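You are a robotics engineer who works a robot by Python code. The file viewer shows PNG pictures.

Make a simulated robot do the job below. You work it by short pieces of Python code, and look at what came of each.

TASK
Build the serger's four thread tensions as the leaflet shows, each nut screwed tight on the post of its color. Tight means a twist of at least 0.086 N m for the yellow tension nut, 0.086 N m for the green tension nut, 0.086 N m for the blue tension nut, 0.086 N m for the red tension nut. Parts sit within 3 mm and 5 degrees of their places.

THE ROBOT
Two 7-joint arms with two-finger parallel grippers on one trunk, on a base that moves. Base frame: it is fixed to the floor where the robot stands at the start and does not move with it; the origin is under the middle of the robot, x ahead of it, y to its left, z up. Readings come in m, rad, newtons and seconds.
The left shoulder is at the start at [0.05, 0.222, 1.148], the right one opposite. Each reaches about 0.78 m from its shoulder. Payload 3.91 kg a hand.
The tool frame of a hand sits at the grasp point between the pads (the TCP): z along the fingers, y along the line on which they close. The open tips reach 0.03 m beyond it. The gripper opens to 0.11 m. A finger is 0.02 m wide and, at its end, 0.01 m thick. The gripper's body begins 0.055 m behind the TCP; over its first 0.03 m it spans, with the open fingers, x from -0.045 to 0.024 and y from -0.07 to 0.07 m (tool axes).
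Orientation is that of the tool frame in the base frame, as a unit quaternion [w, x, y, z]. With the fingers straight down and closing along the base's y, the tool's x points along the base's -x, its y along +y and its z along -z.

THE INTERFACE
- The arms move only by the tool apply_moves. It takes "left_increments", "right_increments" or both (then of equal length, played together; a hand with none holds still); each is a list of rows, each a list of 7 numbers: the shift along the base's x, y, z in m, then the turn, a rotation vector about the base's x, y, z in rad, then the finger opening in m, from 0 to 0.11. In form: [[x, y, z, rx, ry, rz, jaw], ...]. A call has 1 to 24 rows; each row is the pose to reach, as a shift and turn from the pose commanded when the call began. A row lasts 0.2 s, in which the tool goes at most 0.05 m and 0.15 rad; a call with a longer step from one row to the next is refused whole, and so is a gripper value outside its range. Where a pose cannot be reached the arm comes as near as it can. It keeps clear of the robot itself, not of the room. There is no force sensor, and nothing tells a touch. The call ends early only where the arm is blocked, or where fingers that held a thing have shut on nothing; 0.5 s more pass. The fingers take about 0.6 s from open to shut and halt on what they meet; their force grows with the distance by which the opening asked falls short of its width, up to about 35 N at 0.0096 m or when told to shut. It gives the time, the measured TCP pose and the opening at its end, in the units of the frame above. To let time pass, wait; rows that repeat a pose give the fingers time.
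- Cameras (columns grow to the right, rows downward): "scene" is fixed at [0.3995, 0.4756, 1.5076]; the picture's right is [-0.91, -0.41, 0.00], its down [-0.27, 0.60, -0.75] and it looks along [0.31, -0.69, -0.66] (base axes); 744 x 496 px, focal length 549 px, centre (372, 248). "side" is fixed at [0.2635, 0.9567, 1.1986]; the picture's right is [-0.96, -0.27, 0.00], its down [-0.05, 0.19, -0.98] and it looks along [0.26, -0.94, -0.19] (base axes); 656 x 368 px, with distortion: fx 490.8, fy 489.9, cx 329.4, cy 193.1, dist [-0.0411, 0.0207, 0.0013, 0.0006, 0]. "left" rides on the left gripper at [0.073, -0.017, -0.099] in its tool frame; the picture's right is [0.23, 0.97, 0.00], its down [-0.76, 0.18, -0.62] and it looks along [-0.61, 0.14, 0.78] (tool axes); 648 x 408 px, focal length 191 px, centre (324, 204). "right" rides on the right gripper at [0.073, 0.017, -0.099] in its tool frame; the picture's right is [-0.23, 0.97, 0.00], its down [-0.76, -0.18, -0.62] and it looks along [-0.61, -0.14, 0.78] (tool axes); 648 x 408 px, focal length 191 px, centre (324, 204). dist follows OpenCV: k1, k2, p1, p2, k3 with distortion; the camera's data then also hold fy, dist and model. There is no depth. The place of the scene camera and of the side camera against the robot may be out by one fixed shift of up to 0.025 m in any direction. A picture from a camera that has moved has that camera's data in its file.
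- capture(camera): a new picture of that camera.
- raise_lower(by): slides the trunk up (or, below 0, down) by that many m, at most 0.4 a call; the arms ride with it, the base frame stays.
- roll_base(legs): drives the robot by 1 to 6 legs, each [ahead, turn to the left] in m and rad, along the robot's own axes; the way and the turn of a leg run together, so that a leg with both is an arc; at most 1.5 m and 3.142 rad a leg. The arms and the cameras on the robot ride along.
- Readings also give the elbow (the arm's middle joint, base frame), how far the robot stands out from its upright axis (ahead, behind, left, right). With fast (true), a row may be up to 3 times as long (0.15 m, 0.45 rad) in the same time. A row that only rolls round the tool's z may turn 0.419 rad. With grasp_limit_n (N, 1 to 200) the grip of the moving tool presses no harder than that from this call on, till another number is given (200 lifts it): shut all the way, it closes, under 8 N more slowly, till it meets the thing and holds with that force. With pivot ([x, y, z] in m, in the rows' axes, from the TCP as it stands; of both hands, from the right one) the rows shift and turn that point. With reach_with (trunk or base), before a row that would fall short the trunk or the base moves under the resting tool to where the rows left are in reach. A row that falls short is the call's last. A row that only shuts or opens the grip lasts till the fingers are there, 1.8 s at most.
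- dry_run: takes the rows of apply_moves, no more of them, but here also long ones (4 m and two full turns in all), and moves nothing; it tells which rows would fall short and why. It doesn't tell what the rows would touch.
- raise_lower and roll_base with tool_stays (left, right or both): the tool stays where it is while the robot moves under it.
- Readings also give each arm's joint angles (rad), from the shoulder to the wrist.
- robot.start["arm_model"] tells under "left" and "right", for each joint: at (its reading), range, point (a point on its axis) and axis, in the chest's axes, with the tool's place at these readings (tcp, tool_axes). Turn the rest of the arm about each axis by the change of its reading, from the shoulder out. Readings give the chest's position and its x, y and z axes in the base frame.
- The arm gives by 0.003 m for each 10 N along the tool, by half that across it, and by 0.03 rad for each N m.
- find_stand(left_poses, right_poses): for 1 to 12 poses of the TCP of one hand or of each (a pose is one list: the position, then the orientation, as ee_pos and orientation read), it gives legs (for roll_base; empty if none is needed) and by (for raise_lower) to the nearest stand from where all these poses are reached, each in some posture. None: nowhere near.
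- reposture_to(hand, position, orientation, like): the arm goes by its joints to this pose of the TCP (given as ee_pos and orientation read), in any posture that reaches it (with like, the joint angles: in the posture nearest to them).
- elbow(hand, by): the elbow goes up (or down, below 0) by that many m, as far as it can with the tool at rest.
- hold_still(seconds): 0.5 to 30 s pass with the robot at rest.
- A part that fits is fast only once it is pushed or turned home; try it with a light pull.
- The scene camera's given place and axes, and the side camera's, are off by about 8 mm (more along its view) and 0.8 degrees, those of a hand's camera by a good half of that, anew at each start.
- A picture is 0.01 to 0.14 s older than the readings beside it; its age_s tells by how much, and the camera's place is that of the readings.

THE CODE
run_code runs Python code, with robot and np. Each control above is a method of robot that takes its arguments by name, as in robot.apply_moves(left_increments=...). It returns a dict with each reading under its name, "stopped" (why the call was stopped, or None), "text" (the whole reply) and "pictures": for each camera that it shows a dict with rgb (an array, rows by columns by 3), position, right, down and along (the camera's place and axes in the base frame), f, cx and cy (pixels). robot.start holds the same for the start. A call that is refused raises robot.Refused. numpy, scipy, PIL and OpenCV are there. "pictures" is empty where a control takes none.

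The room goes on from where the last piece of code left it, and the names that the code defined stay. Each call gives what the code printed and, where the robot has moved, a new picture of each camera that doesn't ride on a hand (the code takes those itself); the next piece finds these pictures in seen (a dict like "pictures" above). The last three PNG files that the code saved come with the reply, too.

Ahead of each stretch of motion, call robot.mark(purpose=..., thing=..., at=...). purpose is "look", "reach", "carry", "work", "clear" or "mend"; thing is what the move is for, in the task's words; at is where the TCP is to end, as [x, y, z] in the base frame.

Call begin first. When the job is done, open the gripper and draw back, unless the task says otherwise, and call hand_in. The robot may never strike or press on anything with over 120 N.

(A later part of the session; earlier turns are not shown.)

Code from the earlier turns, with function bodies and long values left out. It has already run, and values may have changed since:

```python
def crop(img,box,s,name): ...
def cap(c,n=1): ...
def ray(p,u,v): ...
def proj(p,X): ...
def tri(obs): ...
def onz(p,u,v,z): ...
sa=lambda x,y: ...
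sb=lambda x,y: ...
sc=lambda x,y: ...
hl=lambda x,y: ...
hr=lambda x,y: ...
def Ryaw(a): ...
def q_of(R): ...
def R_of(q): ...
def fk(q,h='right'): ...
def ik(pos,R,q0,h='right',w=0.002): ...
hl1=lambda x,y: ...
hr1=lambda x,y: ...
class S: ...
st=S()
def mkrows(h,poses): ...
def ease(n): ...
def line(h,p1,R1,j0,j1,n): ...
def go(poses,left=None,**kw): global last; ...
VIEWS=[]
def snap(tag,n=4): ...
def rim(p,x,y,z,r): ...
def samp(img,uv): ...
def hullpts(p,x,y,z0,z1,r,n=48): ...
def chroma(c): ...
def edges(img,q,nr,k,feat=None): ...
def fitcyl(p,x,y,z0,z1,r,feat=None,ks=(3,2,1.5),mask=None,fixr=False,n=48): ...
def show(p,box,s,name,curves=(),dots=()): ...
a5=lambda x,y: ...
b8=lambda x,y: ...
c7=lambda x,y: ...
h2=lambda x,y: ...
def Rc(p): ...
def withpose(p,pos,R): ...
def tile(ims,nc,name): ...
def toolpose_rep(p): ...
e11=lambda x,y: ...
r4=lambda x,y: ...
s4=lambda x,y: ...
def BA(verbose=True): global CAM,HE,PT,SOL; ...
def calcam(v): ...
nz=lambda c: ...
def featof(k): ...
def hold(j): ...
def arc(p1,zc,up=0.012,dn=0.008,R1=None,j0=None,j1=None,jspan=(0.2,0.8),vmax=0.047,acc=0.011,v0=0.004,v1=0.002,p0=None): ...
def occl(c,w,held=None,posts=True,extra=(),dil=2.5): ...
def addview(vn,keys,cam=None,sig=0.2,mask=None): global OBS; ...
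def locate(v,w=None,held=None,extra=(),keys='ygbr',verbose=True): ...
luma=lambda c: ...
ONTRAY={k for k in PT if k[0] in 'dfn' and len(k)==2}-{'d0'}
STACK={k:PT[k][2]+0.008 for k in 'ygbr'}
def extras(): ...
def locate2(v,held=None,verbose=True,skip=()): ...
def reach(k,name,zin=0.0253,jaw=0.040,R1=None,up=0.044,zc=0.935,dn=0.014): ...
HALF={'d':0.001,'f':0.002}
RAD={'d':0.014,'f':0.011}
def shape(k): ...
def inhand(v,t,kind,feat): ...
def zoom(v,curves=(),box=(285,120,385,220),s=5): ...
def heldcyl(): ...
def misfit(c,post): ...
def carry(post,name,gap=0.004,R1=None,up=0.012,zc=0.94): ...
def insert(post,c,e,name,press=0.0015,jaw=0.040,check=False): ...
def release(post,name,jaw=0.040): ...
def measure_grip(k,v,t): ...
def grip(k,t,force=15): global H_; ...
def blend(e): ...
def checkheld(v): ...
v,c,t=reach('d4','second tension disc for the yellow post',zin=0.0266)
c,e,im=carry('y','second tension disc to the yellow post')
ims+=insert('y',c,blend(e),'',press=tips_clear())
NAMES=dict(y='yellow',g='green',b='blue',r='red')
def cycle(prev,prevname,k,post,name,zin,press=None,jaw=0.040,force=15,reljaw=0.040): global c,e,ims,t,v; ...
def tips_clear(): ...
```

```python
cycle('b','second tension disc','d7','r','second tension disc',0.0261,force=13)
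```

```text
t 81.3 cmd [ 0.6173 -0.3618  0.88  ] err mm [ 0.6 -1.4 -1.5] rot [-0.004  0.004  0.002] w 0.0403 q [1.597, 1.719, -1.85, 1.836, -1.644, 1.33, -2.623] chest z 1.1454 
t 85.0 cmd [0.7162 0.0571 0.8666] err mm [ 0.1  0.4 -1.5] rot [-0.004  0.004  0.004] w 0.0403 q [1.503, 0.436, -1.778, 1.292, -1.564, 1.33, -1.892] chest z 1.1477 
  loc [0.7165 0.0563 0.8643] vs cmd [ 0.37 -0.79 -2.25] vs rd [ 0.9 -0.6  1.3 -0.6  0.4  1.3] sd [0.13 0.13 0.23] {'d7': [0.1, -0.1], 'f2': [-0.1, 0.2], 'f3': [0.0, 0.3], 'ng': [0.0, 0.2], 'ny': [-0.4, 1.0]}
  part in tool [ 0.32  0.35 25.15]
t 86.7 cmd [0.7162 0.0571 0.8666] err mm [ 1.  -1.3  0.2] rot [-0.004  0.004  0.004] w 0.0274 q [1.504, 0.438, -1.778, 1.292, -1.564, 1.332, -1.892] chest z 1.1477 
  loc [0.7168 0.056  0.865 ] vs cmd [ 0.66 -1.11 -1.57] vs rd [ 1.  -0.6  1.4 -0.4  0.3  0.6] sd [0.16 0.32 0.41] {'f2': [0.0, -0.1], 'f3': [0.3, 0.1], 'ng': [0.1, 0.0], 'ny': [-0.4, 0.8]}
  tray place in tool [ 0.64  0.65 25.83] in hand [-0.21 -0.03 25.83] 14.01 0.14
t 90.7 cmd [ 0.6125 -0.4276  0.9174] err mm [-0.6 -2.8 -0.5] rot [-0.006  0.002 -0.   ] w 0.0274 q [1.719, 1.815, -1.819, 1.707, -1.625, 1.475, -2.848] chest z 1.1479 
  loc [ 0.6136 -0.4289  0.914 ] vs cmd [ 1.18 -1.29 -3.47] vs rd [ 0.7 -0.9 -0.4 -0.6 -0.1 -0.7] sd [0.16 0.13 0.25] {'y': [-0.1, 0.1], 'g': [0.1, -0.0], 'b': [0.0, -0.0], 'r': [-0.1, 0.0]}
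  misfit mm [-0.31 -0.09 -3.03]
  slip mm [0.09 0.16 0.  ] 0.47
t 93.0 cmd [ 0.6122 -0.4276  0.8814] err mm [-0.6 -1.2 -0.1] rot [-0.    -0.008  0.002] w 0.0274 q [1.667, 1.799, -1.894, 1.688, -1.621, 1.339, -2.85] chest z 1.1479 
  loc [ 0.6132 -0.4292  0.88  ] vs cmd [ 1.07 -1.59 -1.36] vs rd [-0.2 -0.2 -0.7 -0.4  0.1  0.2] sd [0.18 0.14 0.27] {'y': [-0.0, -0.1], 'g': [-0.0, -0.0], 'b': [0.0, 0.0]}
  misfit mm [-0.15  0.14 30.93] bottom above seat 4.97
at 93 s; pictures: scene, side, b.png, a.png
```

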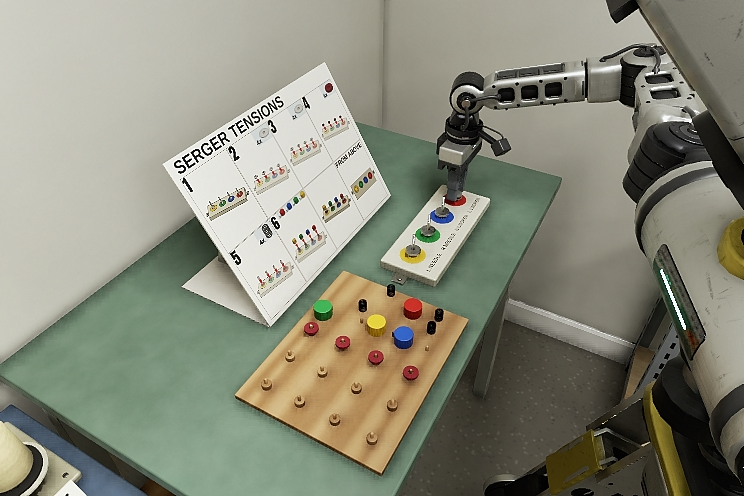

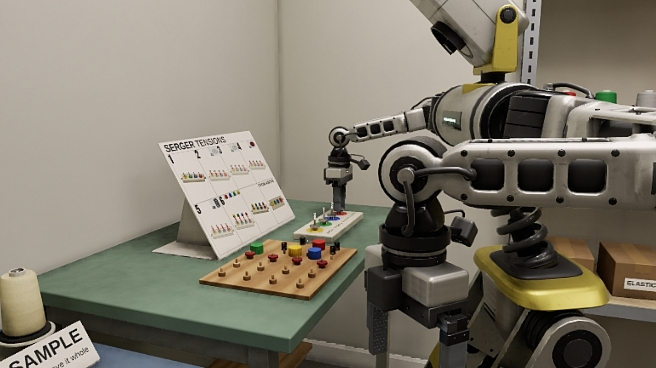

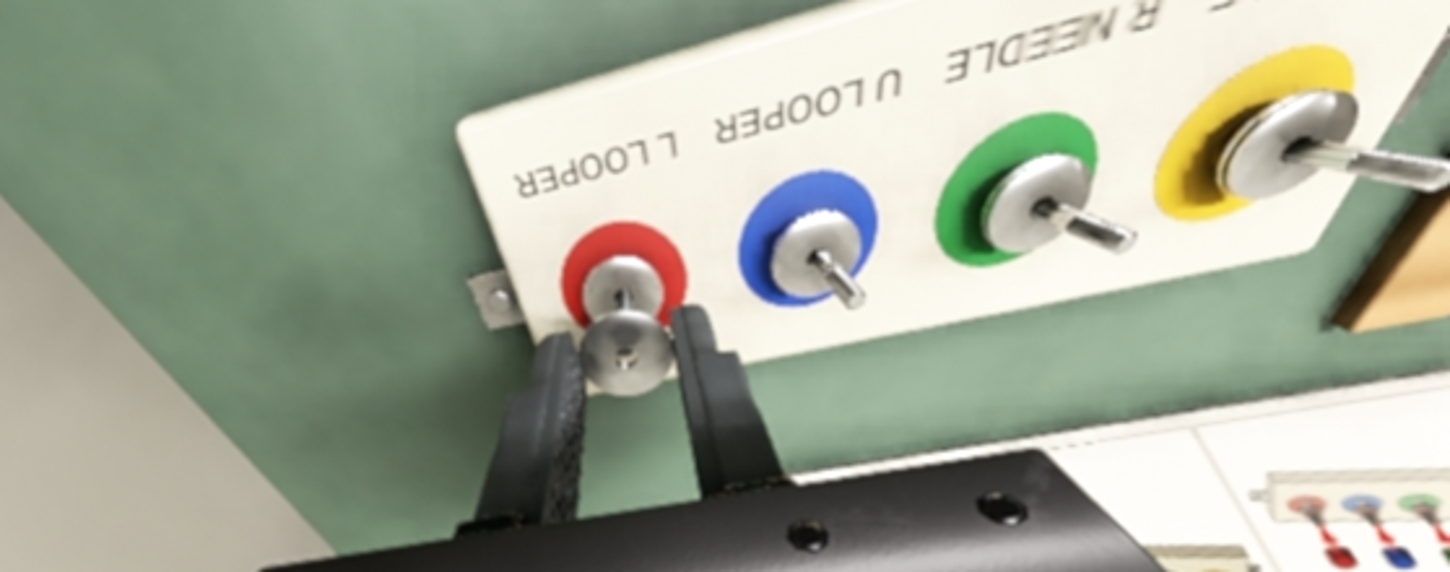

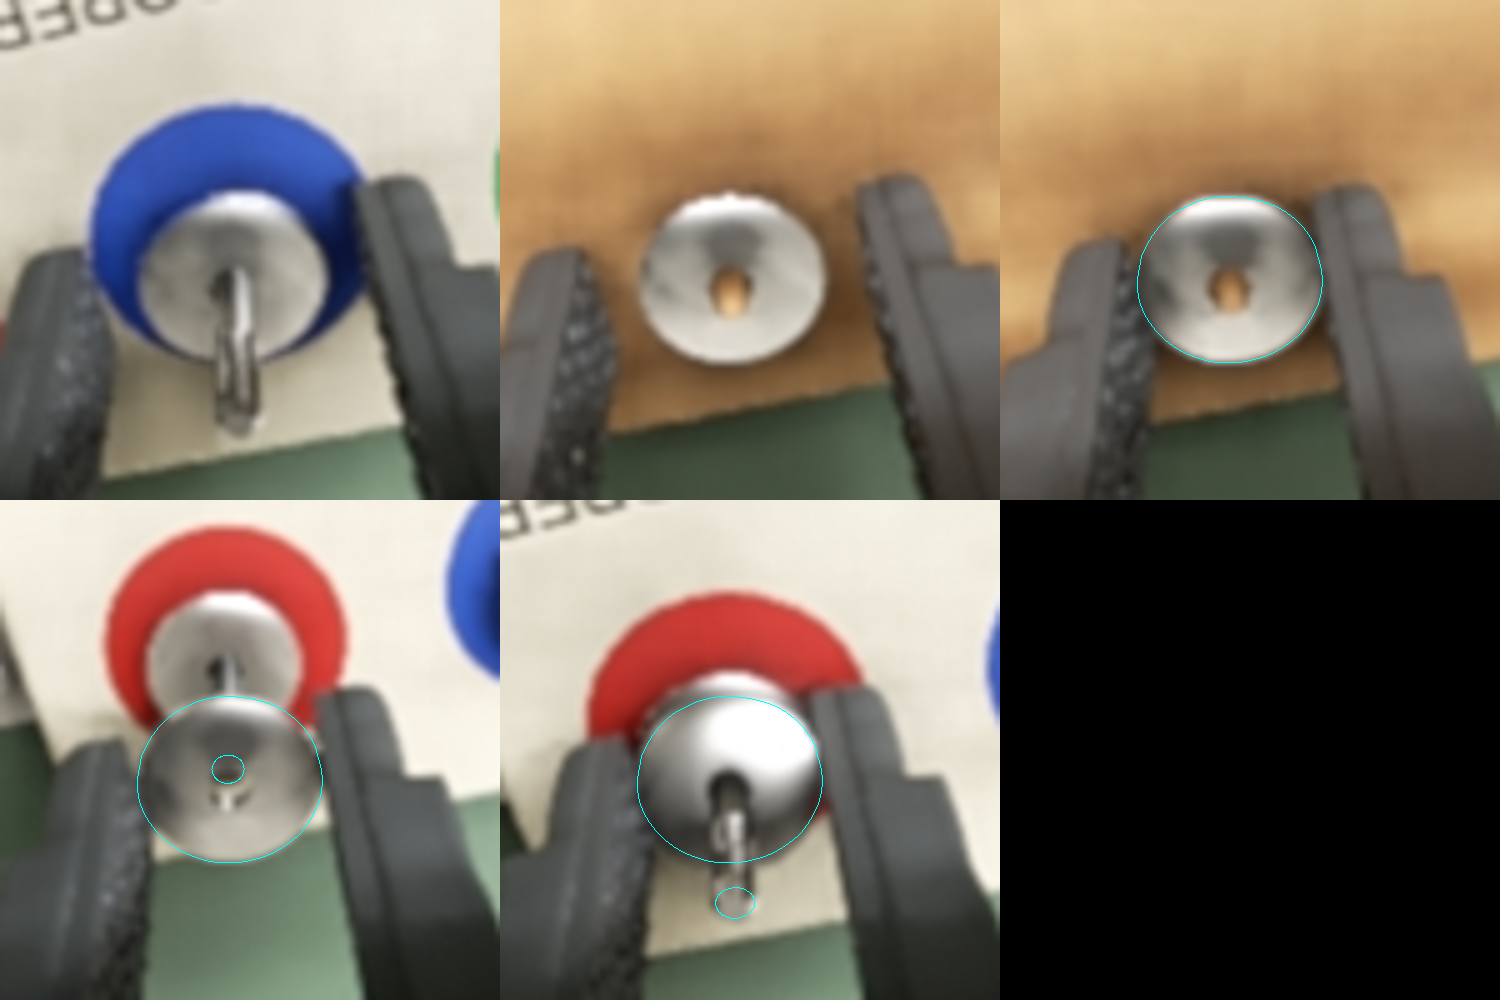

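```python
im=release('r','second tension disc on the red post')
v=VIEWS[-1]; c6=locate2(v,held=(0.025,0.032,0.015))
cv=[rim(c6,*PT[k][:2],z,0.014) for k in 'ygbr' for z in (STACK[k],)]
show(c6,(280,100,648,230),4.3,'a.png',cv); show(c6,(280,100,648,230),4.3,'b.png')
cv=[rim(c,*PT[k][:2],z,0.014) for k in 'ygb' for z in (STACK[k],)]+[rim(c,*PT['t'+k],0.0025) for k in 'ygb']
tile([zoom(c,cv,(360,50,648,170),5),zoom(c,[],(360,50,648,170),5)],1,'c.png')
```

```text
t 93.9 cmd [ 0.6122 -0.4276  0.8814] err mm [-1.3 -2.2  0.2] rot [-0.002  0.002 -0.   ] w 0.0402 q [1.663, 1.796, -1.894, 1.686, -1.623, 1.346, -2.85] chest z 1.1479 
  loc [ 0.6121 -0.4296  0.8798] vs cmd [-0.11 -2.01 -1.56] vs rd [ 1.4 -0.7 -1.2 -0.7 -0.1 -0.3] sd [0.22 0.2  0.32] {'y': [-0.1, -0.1], 'g': [-0.0, 0.0], 'b': [0.1, 0.0]}
at 94 s; pictures: scene, side, a.png, b.png, c.png
```

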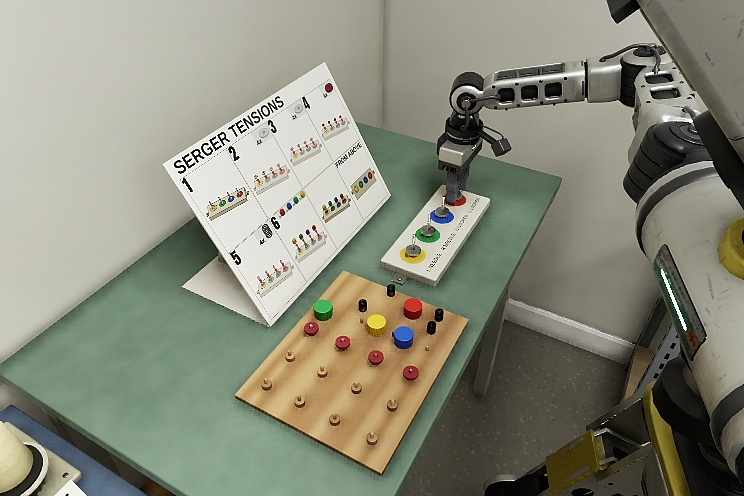

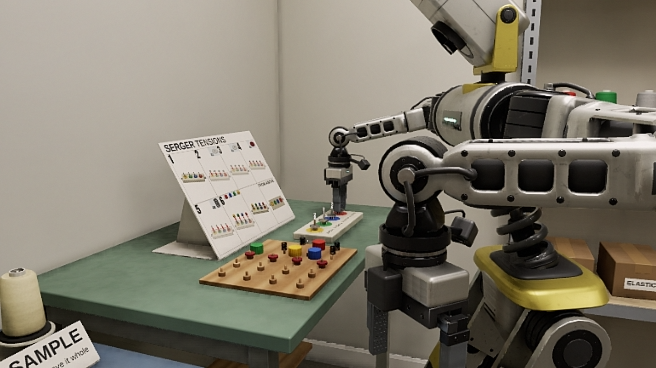

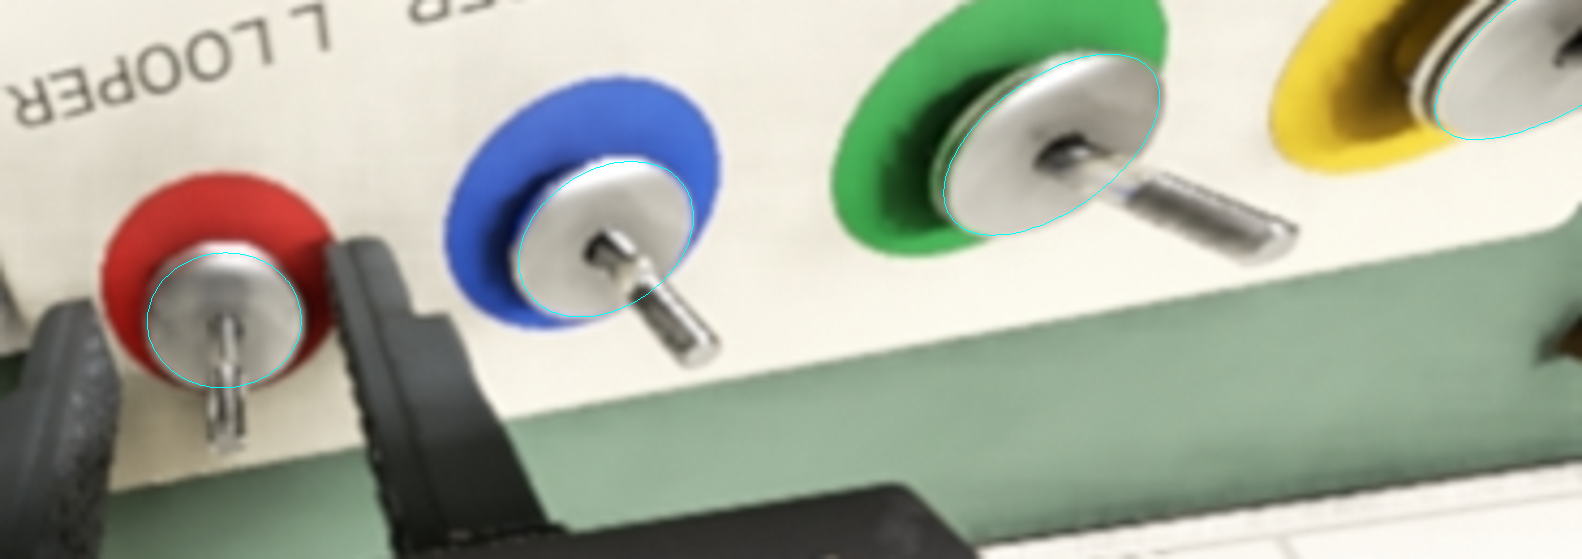

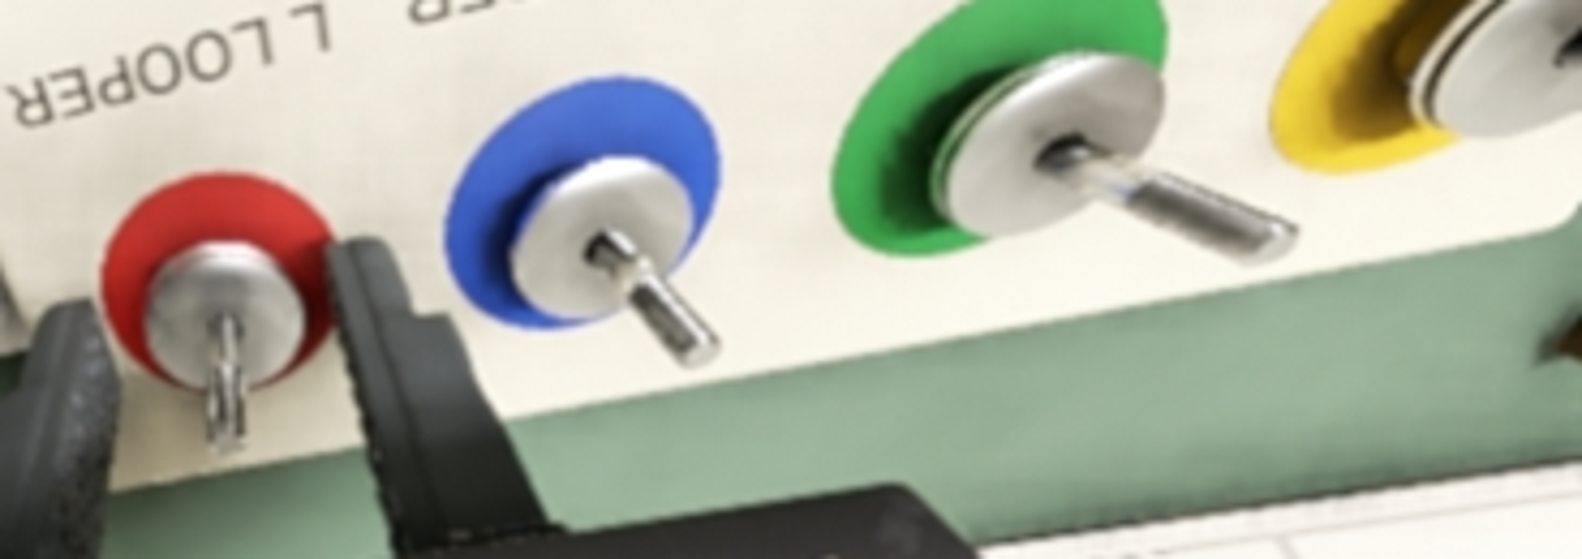

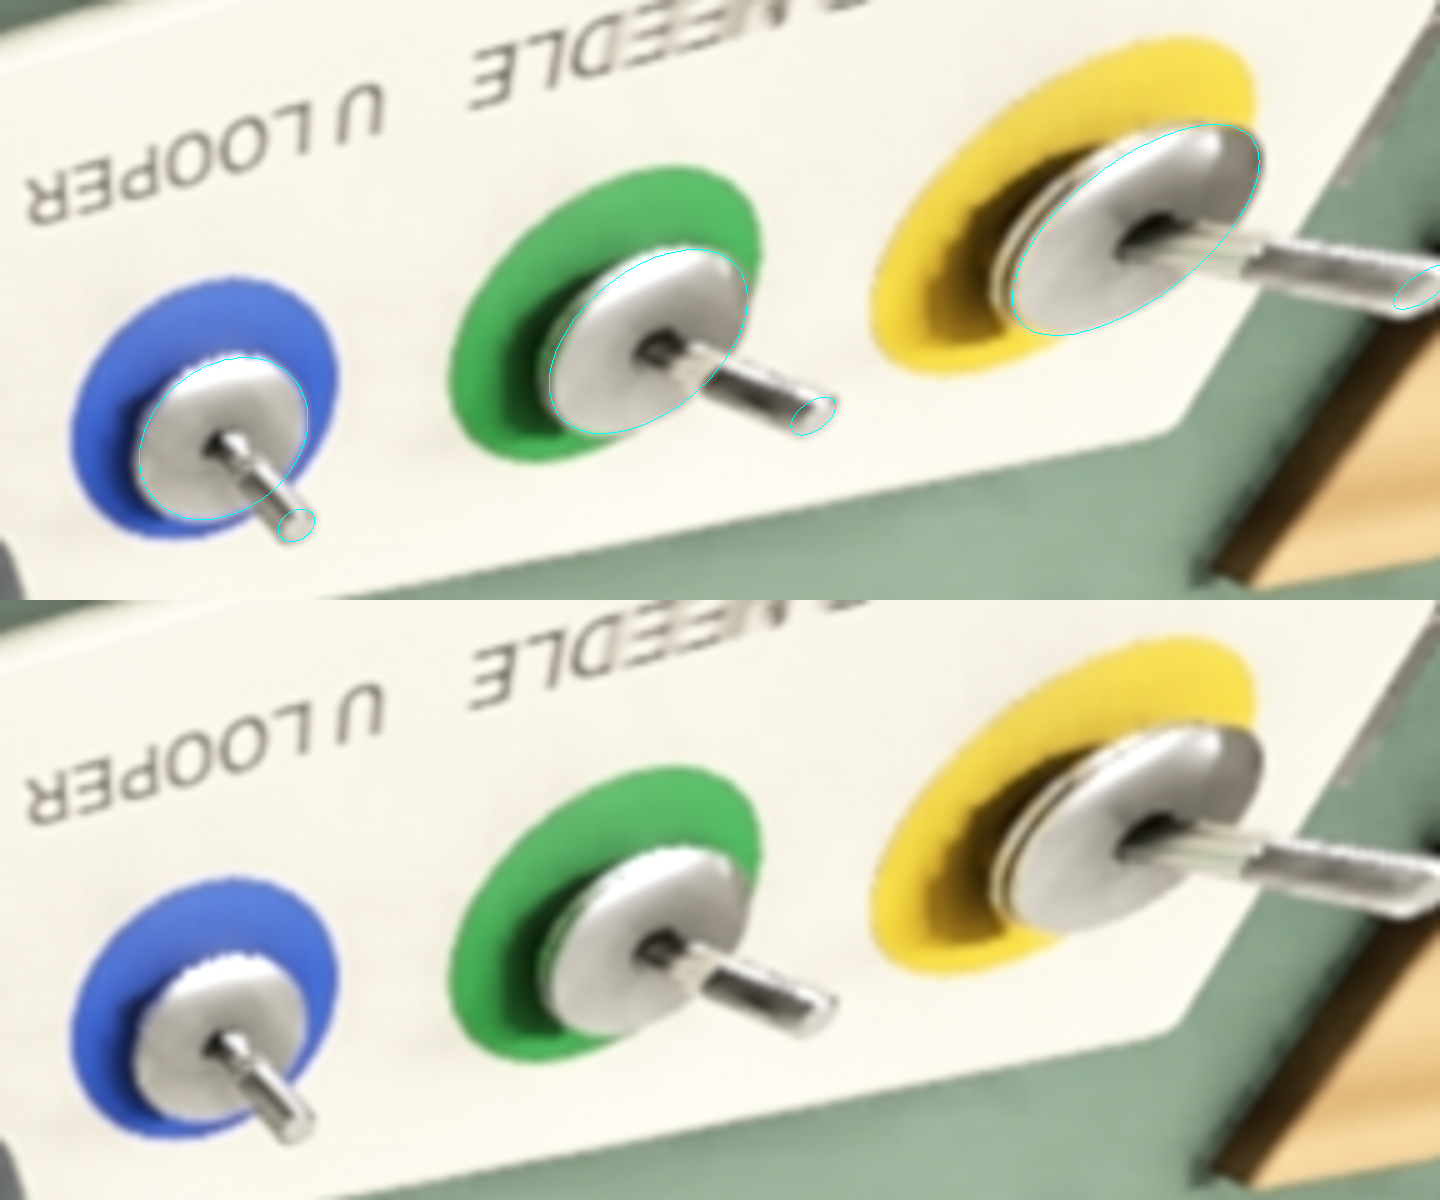

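```python
def byTag(tag,i=-1): return [x for x in VIEWS if x['tag']==tag][i]
FT=lambda c:c[...,0]-c[...,1]*1.3
obs={k:[] for k in ['f0','f1','f2','f3']}; ims=[]
for tag,ks in [('at d4',['f0']),('at d5',['f0','f1']),('at d6',['f1','f2']),('at d7',['f2','f3']),('at d2',['f1','f2']),('hover y',['f3','f2'])]:
    cc=locate2(byTag(tag),verbose=False,held=(0.024,0.028,0.015))
    for k in ks:
        f=fitcyl(cc,*PT[k][:2],0.8422,0.8422,0.0105,FT,mask=occl(cc,cc['w']),n=72); obs[k].append((cc,*f['uv'])); print(tag,k,f['X'],round(f['r']*1000,2),round(f['rms'],2))
        u,w=f['uv'].astype(int); ims.append(zoom(cc,[f['q'],rim(cc,*f['X'][:2],0.8382,f['r'])],(u-30,w-30,u+30,w+30),6))
for k in obs: print(k,tri(obs[k]),PT[k])
tile(ims,4,'b.png')
v,c,t=reach('f0','felt washer for the yellow post',zin=0.026,jaw=0.034,up=0.037)
show(c,(0,60,500,360),3,'a.png')
```

```text
at d4 f0 [0.5378 0.0159 0.8422] 12.42 0.28
at d5 f0 [0.5382 0.0145 0.8422] 11.58 0.39
at d5 f1 [0.5959 0.0106 0.8422] 12.4 0.31
at d6 f1 [0.596  0.0094 0.8422] 11.65 0.38
at d6 f2 [0.6535 0.0054 0.8422] 12.38 0.22
at d7 f2 [0.6536 0.0047 0.8422] 11.62 0.39
at d7 f3 [0.7112 0.0007 0.8422] 12.54 0.33
at d2 f1 [0.5959 0.0101 0.8422] 11.68 0.46
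at d2 f2 [0.653  0.0056 0.8422] 11.84 0.53
hover y f3 [ 0.7102 -0.0028  0.8422] 11.51 0.52
hover y f2 [0.6531 0.0024 0.8422] 11.42 0.47
f0 (array([0.5383, 0.0148, 0.8416]), [array([-0.7,  0.4]), array([ 1. , -0.4])]) [0.5381 0.0137 0.8404]
f1 (array([0.596 , 0.0099, 0.842 ]), [array([-0.6,  0.2]), array([ 0.8, -0.4]), array([-0. ,  0.1])]) [0.5961 0.0087 0.8404]
f2 (array([0.6539, 0.0042, 0.8408]), [array([-0.7, -0.2]), array([0.6, 0.1]), array([0.2, 0.1]), array([ 0.2, -0. ])]) [0.6536 0.0038 0.8404]
f3 (array([ 0.7121, -0.0004,  0.8403]), [array([-0. , -0.2]), array([-0. ,  0.1])]) [ 0.7114 -0.0012  0.8404]
t 97.7 cmd [0.5381 0.0142 0.8677] err mm [-0.3 -1.4 -1.1] rot [ 0.004  0.002 -0.   ] w 0.0345 q [1.525, 0.691, -1.855, 2.124, -1.766, 1.321, -1.288] chest z 1.1474 
  loc [0.5379 0.0121 0.8663] vs cmd [-0.27 -2.13 -1.37] vs rd [ 1.4  0.3  0.2  0.2 -0.   0.2] sd [0.39 0.25 0.49] {'g': [0.4, -0.1], 'b': [0.6, 0.0], 'r': [0.8, 0.2], 'f0': [0.1, 0.2], 'f1': [-0.1, -0.2], 'nr': [0.2, -0.2]}
  part in tool [-0.25  1.58 25.93]
at 98 s; pictures: scene, side, b.png, a.png
```

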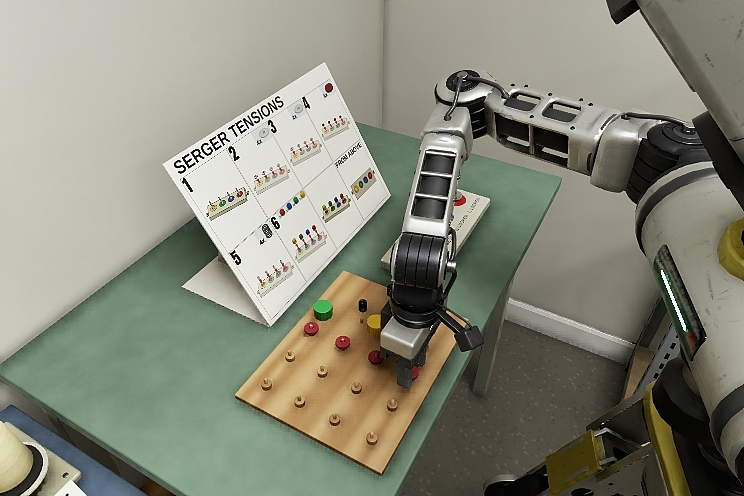

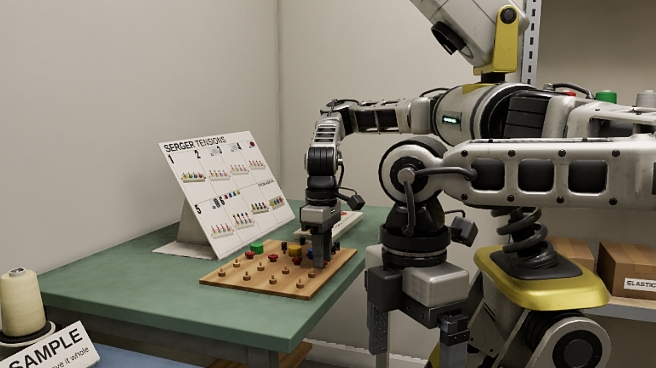

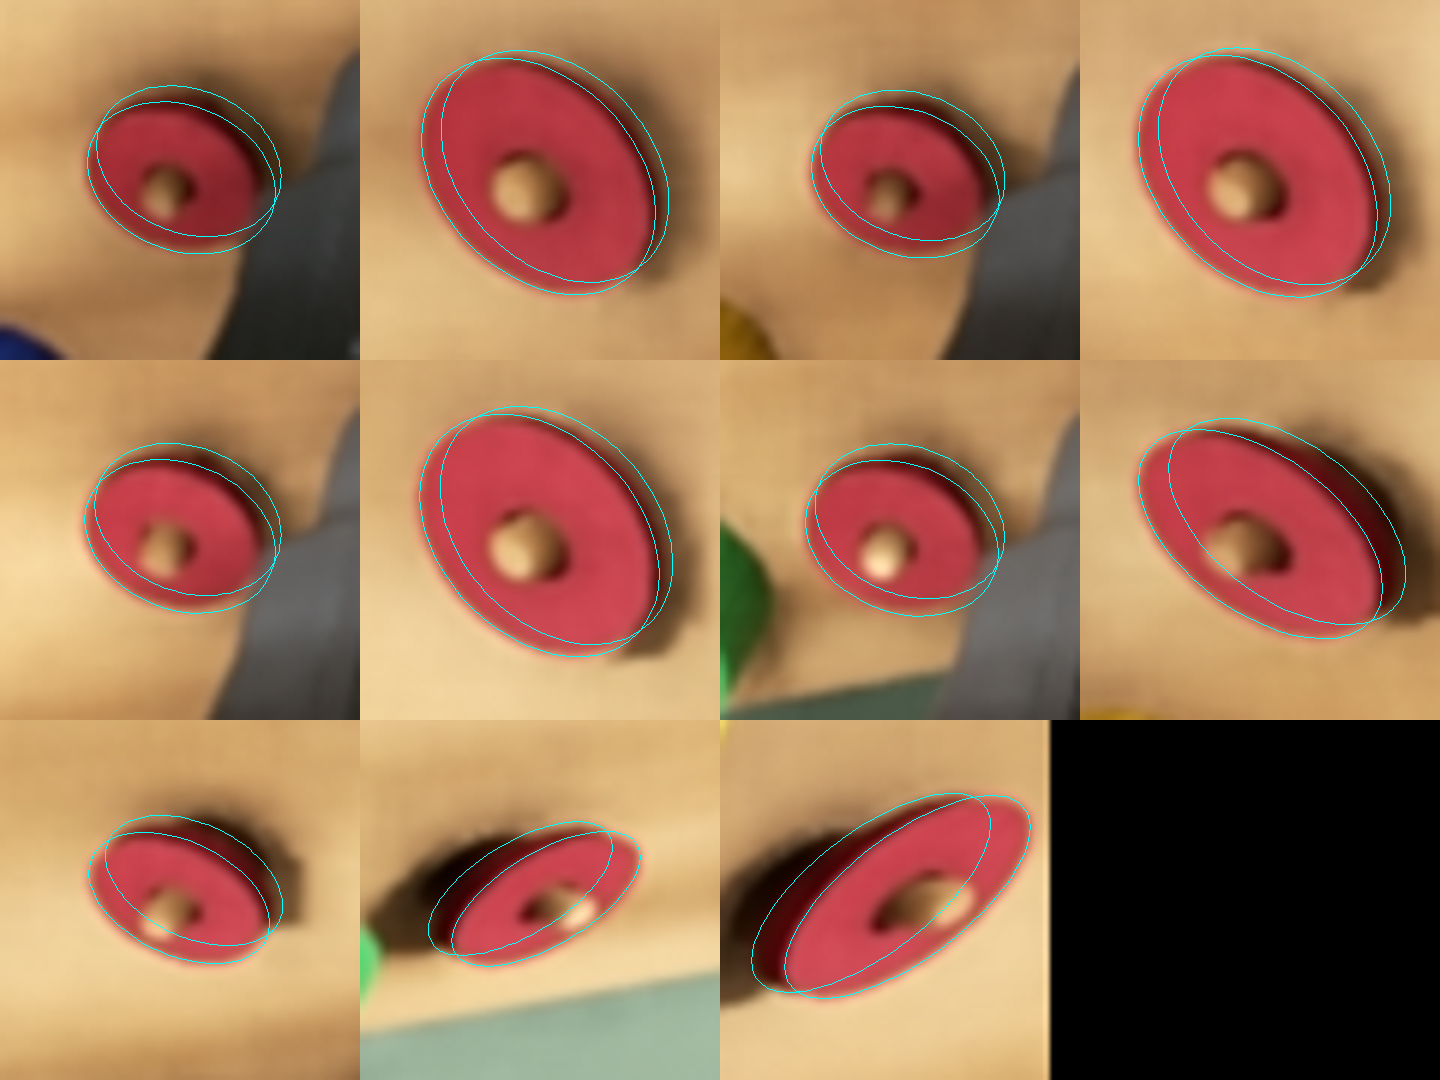

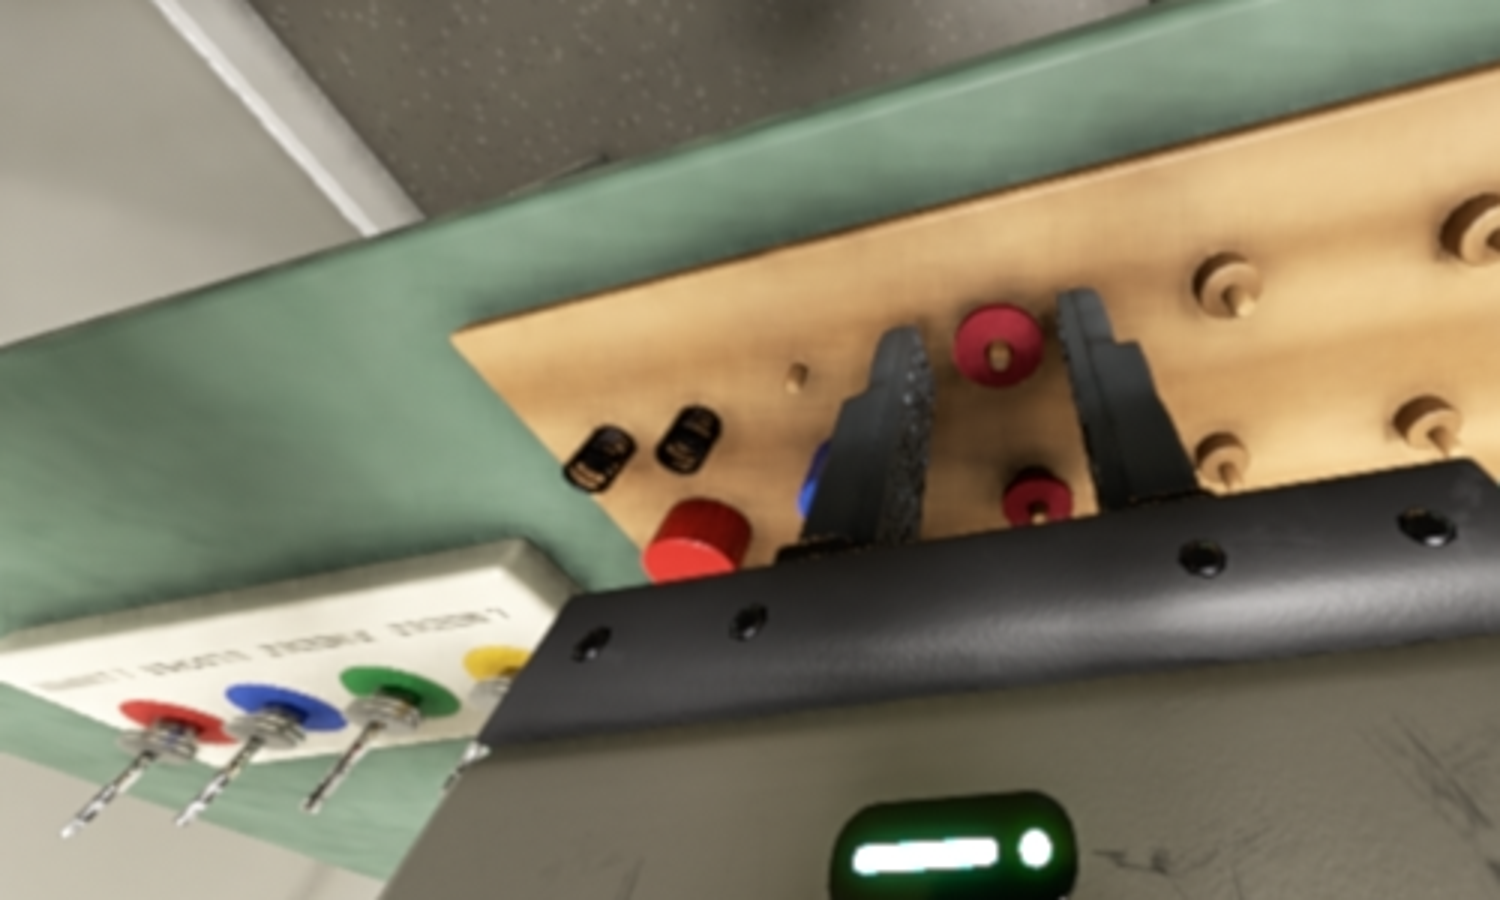

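```python
HALF['f']=0.0015
def inhand(v,t,kind,feat):
    m=None
    if kind=='f':
        feat=lambda c:-c[...,1]; m=lambda q,nr:(np.abs(nr@[0.2,0.98])>0.55)*1.0
    f=fitcyl({**HE,'rgb':v['rgb']},t[0],t[1],t[2]-HALF[kind],t[2]+HALF[kind],RAD[kind],feat,ks=(2,1.5,1.2),n=72,mask=m)
    return f
def measure_grip(k,v,t):
    ONTRAY.discard(k)
    c=locate2(v,held=(t[2]-0.002,t[2]+0.002,RAD[k[0]]+0.002)); t=c['Rt'].inv().apply(PT[k]-[0,0,0.0007*(k[0]=='f')]-c['tt'])
    f=inhand(v,t*[1,0,1],k[0],(lambda c:c[...,2])); print('  tray place in tool',np.round(t*1000,2),'in hand',np.round(f['X']*1000,2),round(f['r']*1000,2),round(f['rms'],2))
    return f
ims=[grip('f0',t,14)]
c,e,im=carry('y','felt washer to the yellow post'); ims.append(im)
f=inhand(c,H_['t'],'f',None); print(f['X']*1000,f['r'],f['rms'])
ims.append(zoom(c,[f['q'],rim(HE,*f['X'][:2],f['X'][2]-0.0015,0.0035)],(306,150,356,200),10))
tile(ims,3,'a.png')
```

```text
t 98.8 cmd [0.5382 0.0153 0.8677] err mm [ 0.1 -2.4 -0.2] rot [ 0.002  0.004 -0.   ] w 0.0225 q [1.525, 0.684, -1.854, 2.117, -1.765, 1.321, -1.286] chest z 1.1474 
  loc [0.5378 0.0139 0.8657] vs cmd [-0.44 -1.44 -2.01] vs rd [ 0.2  0.1 -0.   0.  -0.   0.2] sd [0.53 0.55 0.5 ] {'g': [0.3, 0.1], 'b': [0.4, 0.2], 'r': [0.3, 0.2], 'nr': [0.3, 0.3]}
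  tray place in tool [-0.44 -0.18 25.99] in hand [ 0.12 -0.33 25.99] 11.57 0.26
t 101.7 cmd [ 0.6293 -0.2302  0.9181] err mm [-0.8 -1.3 -1.9] rot [-0.002  0.     0.002] w 0.0225 q [1.632, 1.459, -1.782, 2.016, -1.63, 1.433, -2.189] chest z 1.148 
  loc [ 0.6297 -0.2316  0.9153] vs cmd [ 0.42 -1.39 -2.8 ] vs rd [-0.   0.5  0.3 -0.2  0.2  0. ] sd [0.11 0.14 0.12] {'y': [-0.1, 0.0], 'g': [0.0, 0.0], 'b': [0.0, 0.0], 'r': [-0.0, 0.0], 'f2': [-0.6, -0.1], 'f3': [-0.0, -0.1], 'ng': [0.0, 0.2], 'nr': [0.7, -0.6], 'ny': [0.3, 0.0]}
  misfit mm [ 0.37 -0.08 -3.7 ]
[ 0.1088 -0.1097 25.99  ] 0.011256821301489249 0.19505671956927412
at 102 s; pictures: scene, side, a.png
```

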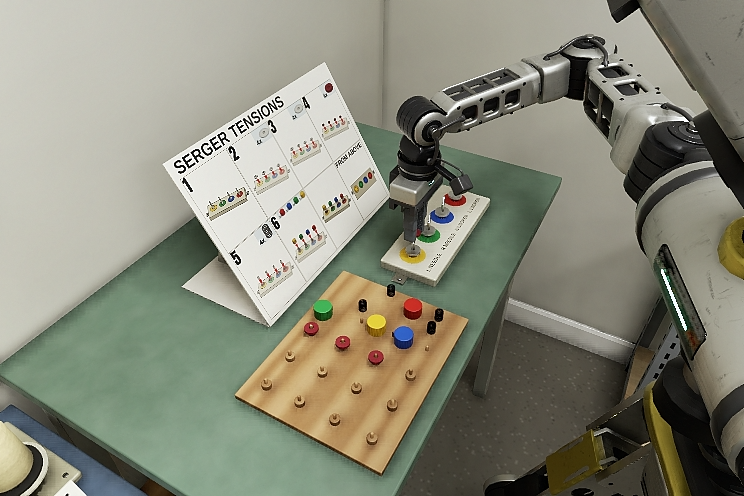

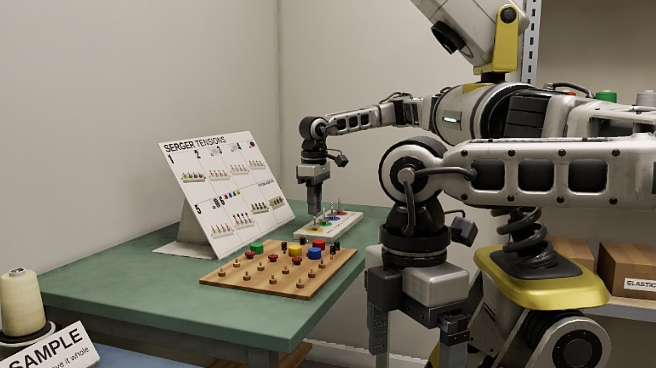

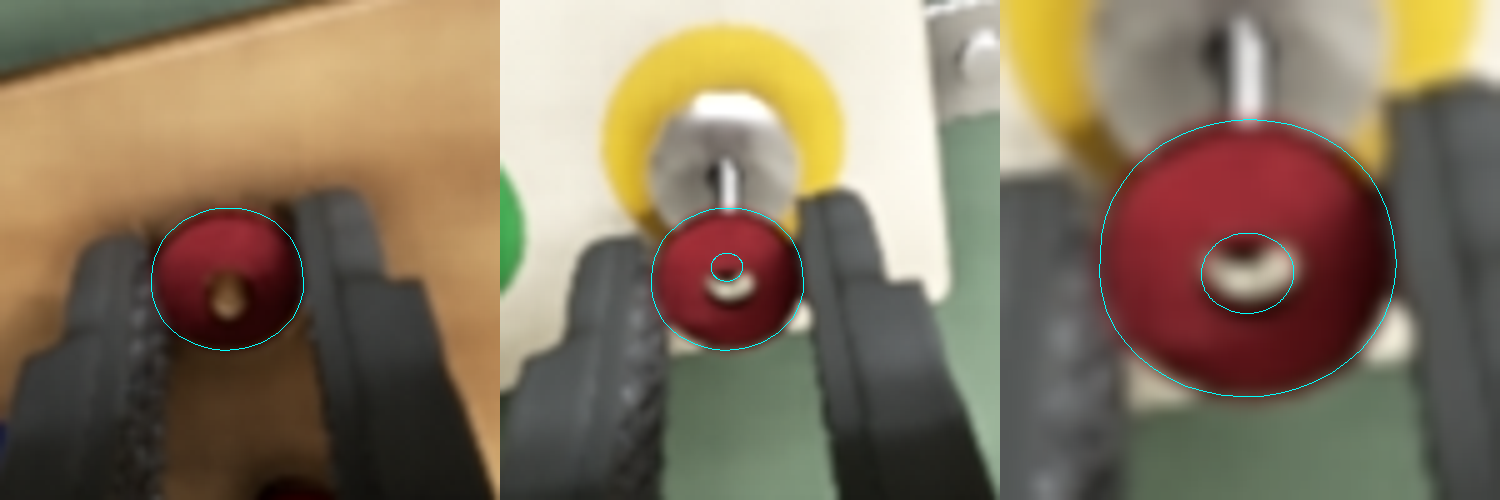

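```python
def tips_clear(): return -(0.03-H_['t'][2]-H_['half']+0.0002)
H_['t'][1]=0; e=misfit(c,'y')
ims=insert('y',c,blend(e),'',press=tips_clear()); tile(ims,1,'a.png')
_mg=measure_grip
def measure_grip(k,v,t):
    f=_mg(k,v,t); f['X'][1]=0; return f
def checkheld(v):
    f=inhand(v,H_['t'],'f',None); d=f['X']-H_['t']; print('  slip mm',np.round(d*1000,2),round(f['rms'],2)); return abs(d[0])
```

```text
t 103.5 cmd [ 0.6292 -0.2303  0.8832] err mm [-1.2 -1.4  1.1] rot [-0.002  0.     0.002] w 0.0225 q [1.559, 1.438, -1.817, 1.991, -1.681, 1.337, -2.182] chest z 1.148 
  loc [ 0.6296 -0.2313  0.8825] vs cmd [ 0.32 -0.95 -0.72] vs rd [-0.1 -0.3  0.5 -0.1  0.3  0.2] sd [0.1  0.16 0.12] {'y': [-0.2, 0.1], 'g': [-0.1, 0.0], 'b': [0.0, -0.0], 'r': [0.0, 0.0], 'f3': [-0.4, -0.1], 'ng': [0.1, 0.3], 'nr': [1.3, -1.5], 'ny': [0.5, -0.0]}
  misfit mm [ 0.52 -0.67 29.11] bottom above seat 4.8
at 104 s; pictures: scene, side, a.png
```

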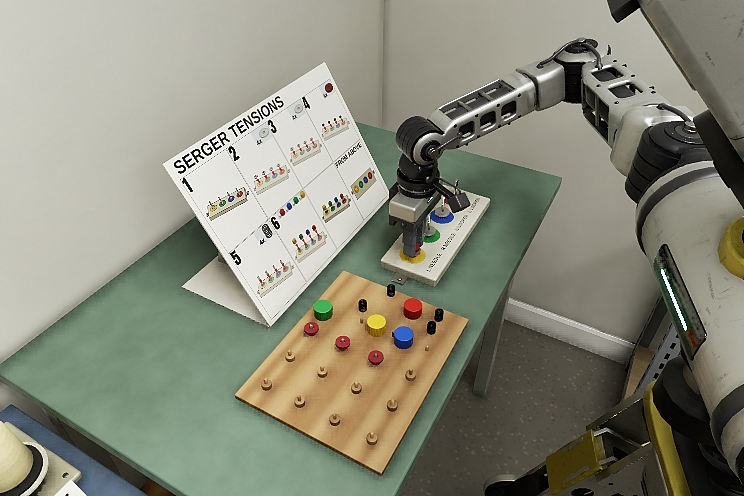

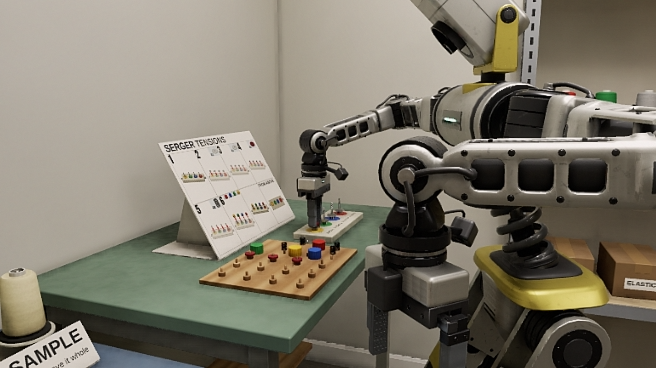

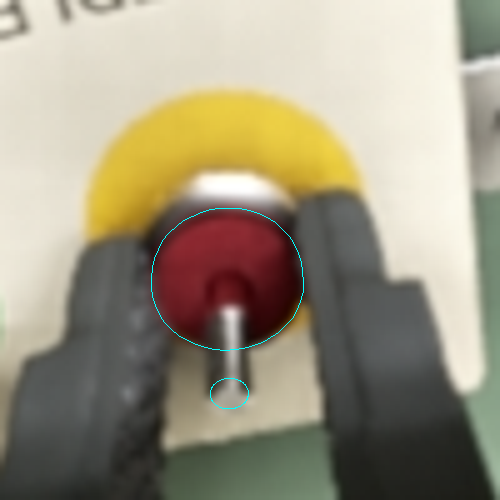

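```python
def tips_clear(): return -(0.03-H_['t'][2]-H_['half']-0.0008)
OFFT=np.array([0.0,-0.0007,-0.0016])
cycle('y','felt washer','f1','g','felt washer',0.0255,jaw=0.034,force=15,reljaw=0.034)
```

```text
t 104.1 cmd [ 0.6292 -0.2303  0.8832] err mm [-0.5 -1.  -0.1] rot [-0.002  0.     0.002] w 0.0342 q [1.557, 1.438, -1.819, 1.991, -1.682, 1.333, -2.182] chest z 1.148 
t 107.1 cmd [0.5961 0.0094 0.8675] err mm [ 0.3 -1.  -1. ] rot [-0.002  0.     0.002] w 0.0342 q [1.538, 0.702, -1.841, 1.934, -1.702, 1.309, -1.496] chest z 1.1477 
  loc [0.5963 0.0084 0.866 ] vs cmd [ 0.22 -0.91 -1.52] vs rd [ 0.5  0.1  0.2 -0.   0.1  0.4] sd [0.23 0.23 0.35] {'y': [0.5, -0.1], 'g': [0.4, -0.1], 'f1': [0.1, -0.1], 'f2': [0.1, -0.7], 'nb': [-0.0, 0.1], 'nr': [-0.2, 0.5]}
  part in tool [ 0.24  0.21 25.58]
t 108.3 cmd [0.5961 0.0094 0.8675] err mm [ 0.2 -1.2 -1.1] rot [-0.002  0.     0.002] w 0.0224 q [1.538, 0.702, -1.841, 1.936, -1.702, 1.309, -1.496] chest z 1.1477 
  loc [0.5962 0.008  0.8659] vs cmd [ 0.15 -1.36 -1.6 ] vs rd [ 0.5 -0.1  0.2  0.1  0.   0.3] sd [0.28 0.37 0.43] {'y': [0.4, -0.2], 'g': [0.5, -0.1], 'nb': [-0.0, -0.1], 'nr': [-0.1, 0.4]}
  tray place in tool [ 0.21  0.66 26.2 ] in hand [-0.04 -0.31 26.2 ] 11.6 0.28
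t 111.4 cmd [ 0.6236 -0.2962  0.9183] err mm [ 0.8 -1.2 -0.6] rot [-0.002  0.     0.002] w 0.0224 q [1.635, 1.621, -1.77, 1.962, -1.627, 1.447, -2.405] chest z 1.1484 
  loc [ 0.6245 -0.298   0.9162] vs cmd [ 0.85 -1.81 -2.08] vs rd [ 0.8 -0.6 -0.4  0.3 -0.3  0.1] sd [0.12 0.12 0.17] {'y': [-0.1, 0.0], 'g': [0.0, 0.1], 'b': [0.1, -0.0], 'r': [0.0, -0.0], 'ng': [0.2, 0.1]}
  misfit mm [-0.05  0.31 -4.42]
  slip mm [ 0.04 -0.23  0.  ] 0.21
t 113.2 cmd [ 0.6234 -0.2961  0.8815] err mm [-0.1 -0.3  1.9] rot [-0.002 -0.002 -0.   ] w 0.0224 q [1.562, 1.599, -1.819, 1.941, -1.669, 1.332, -2.395] chest z 1.1486 
  loc [ 0.624  -0.2975  0.8821] vs cmd [ 0.62 -1.44  0.59] vs rd [-0.5  0.7  0.3 -0.1  0.1  0.1] sd [0.11 0.11 0.16] {'y': [0.0, -0.0], 'g': [0.0, 0.0], 'b': [0.0, 0.0], 'r': [-0.0, 0.0]}
  misfit mm [ 0.3  -0.12 29.74] bottom above seat 4.17
at 113 s; pictures: scene, side, b.png, a.png
```

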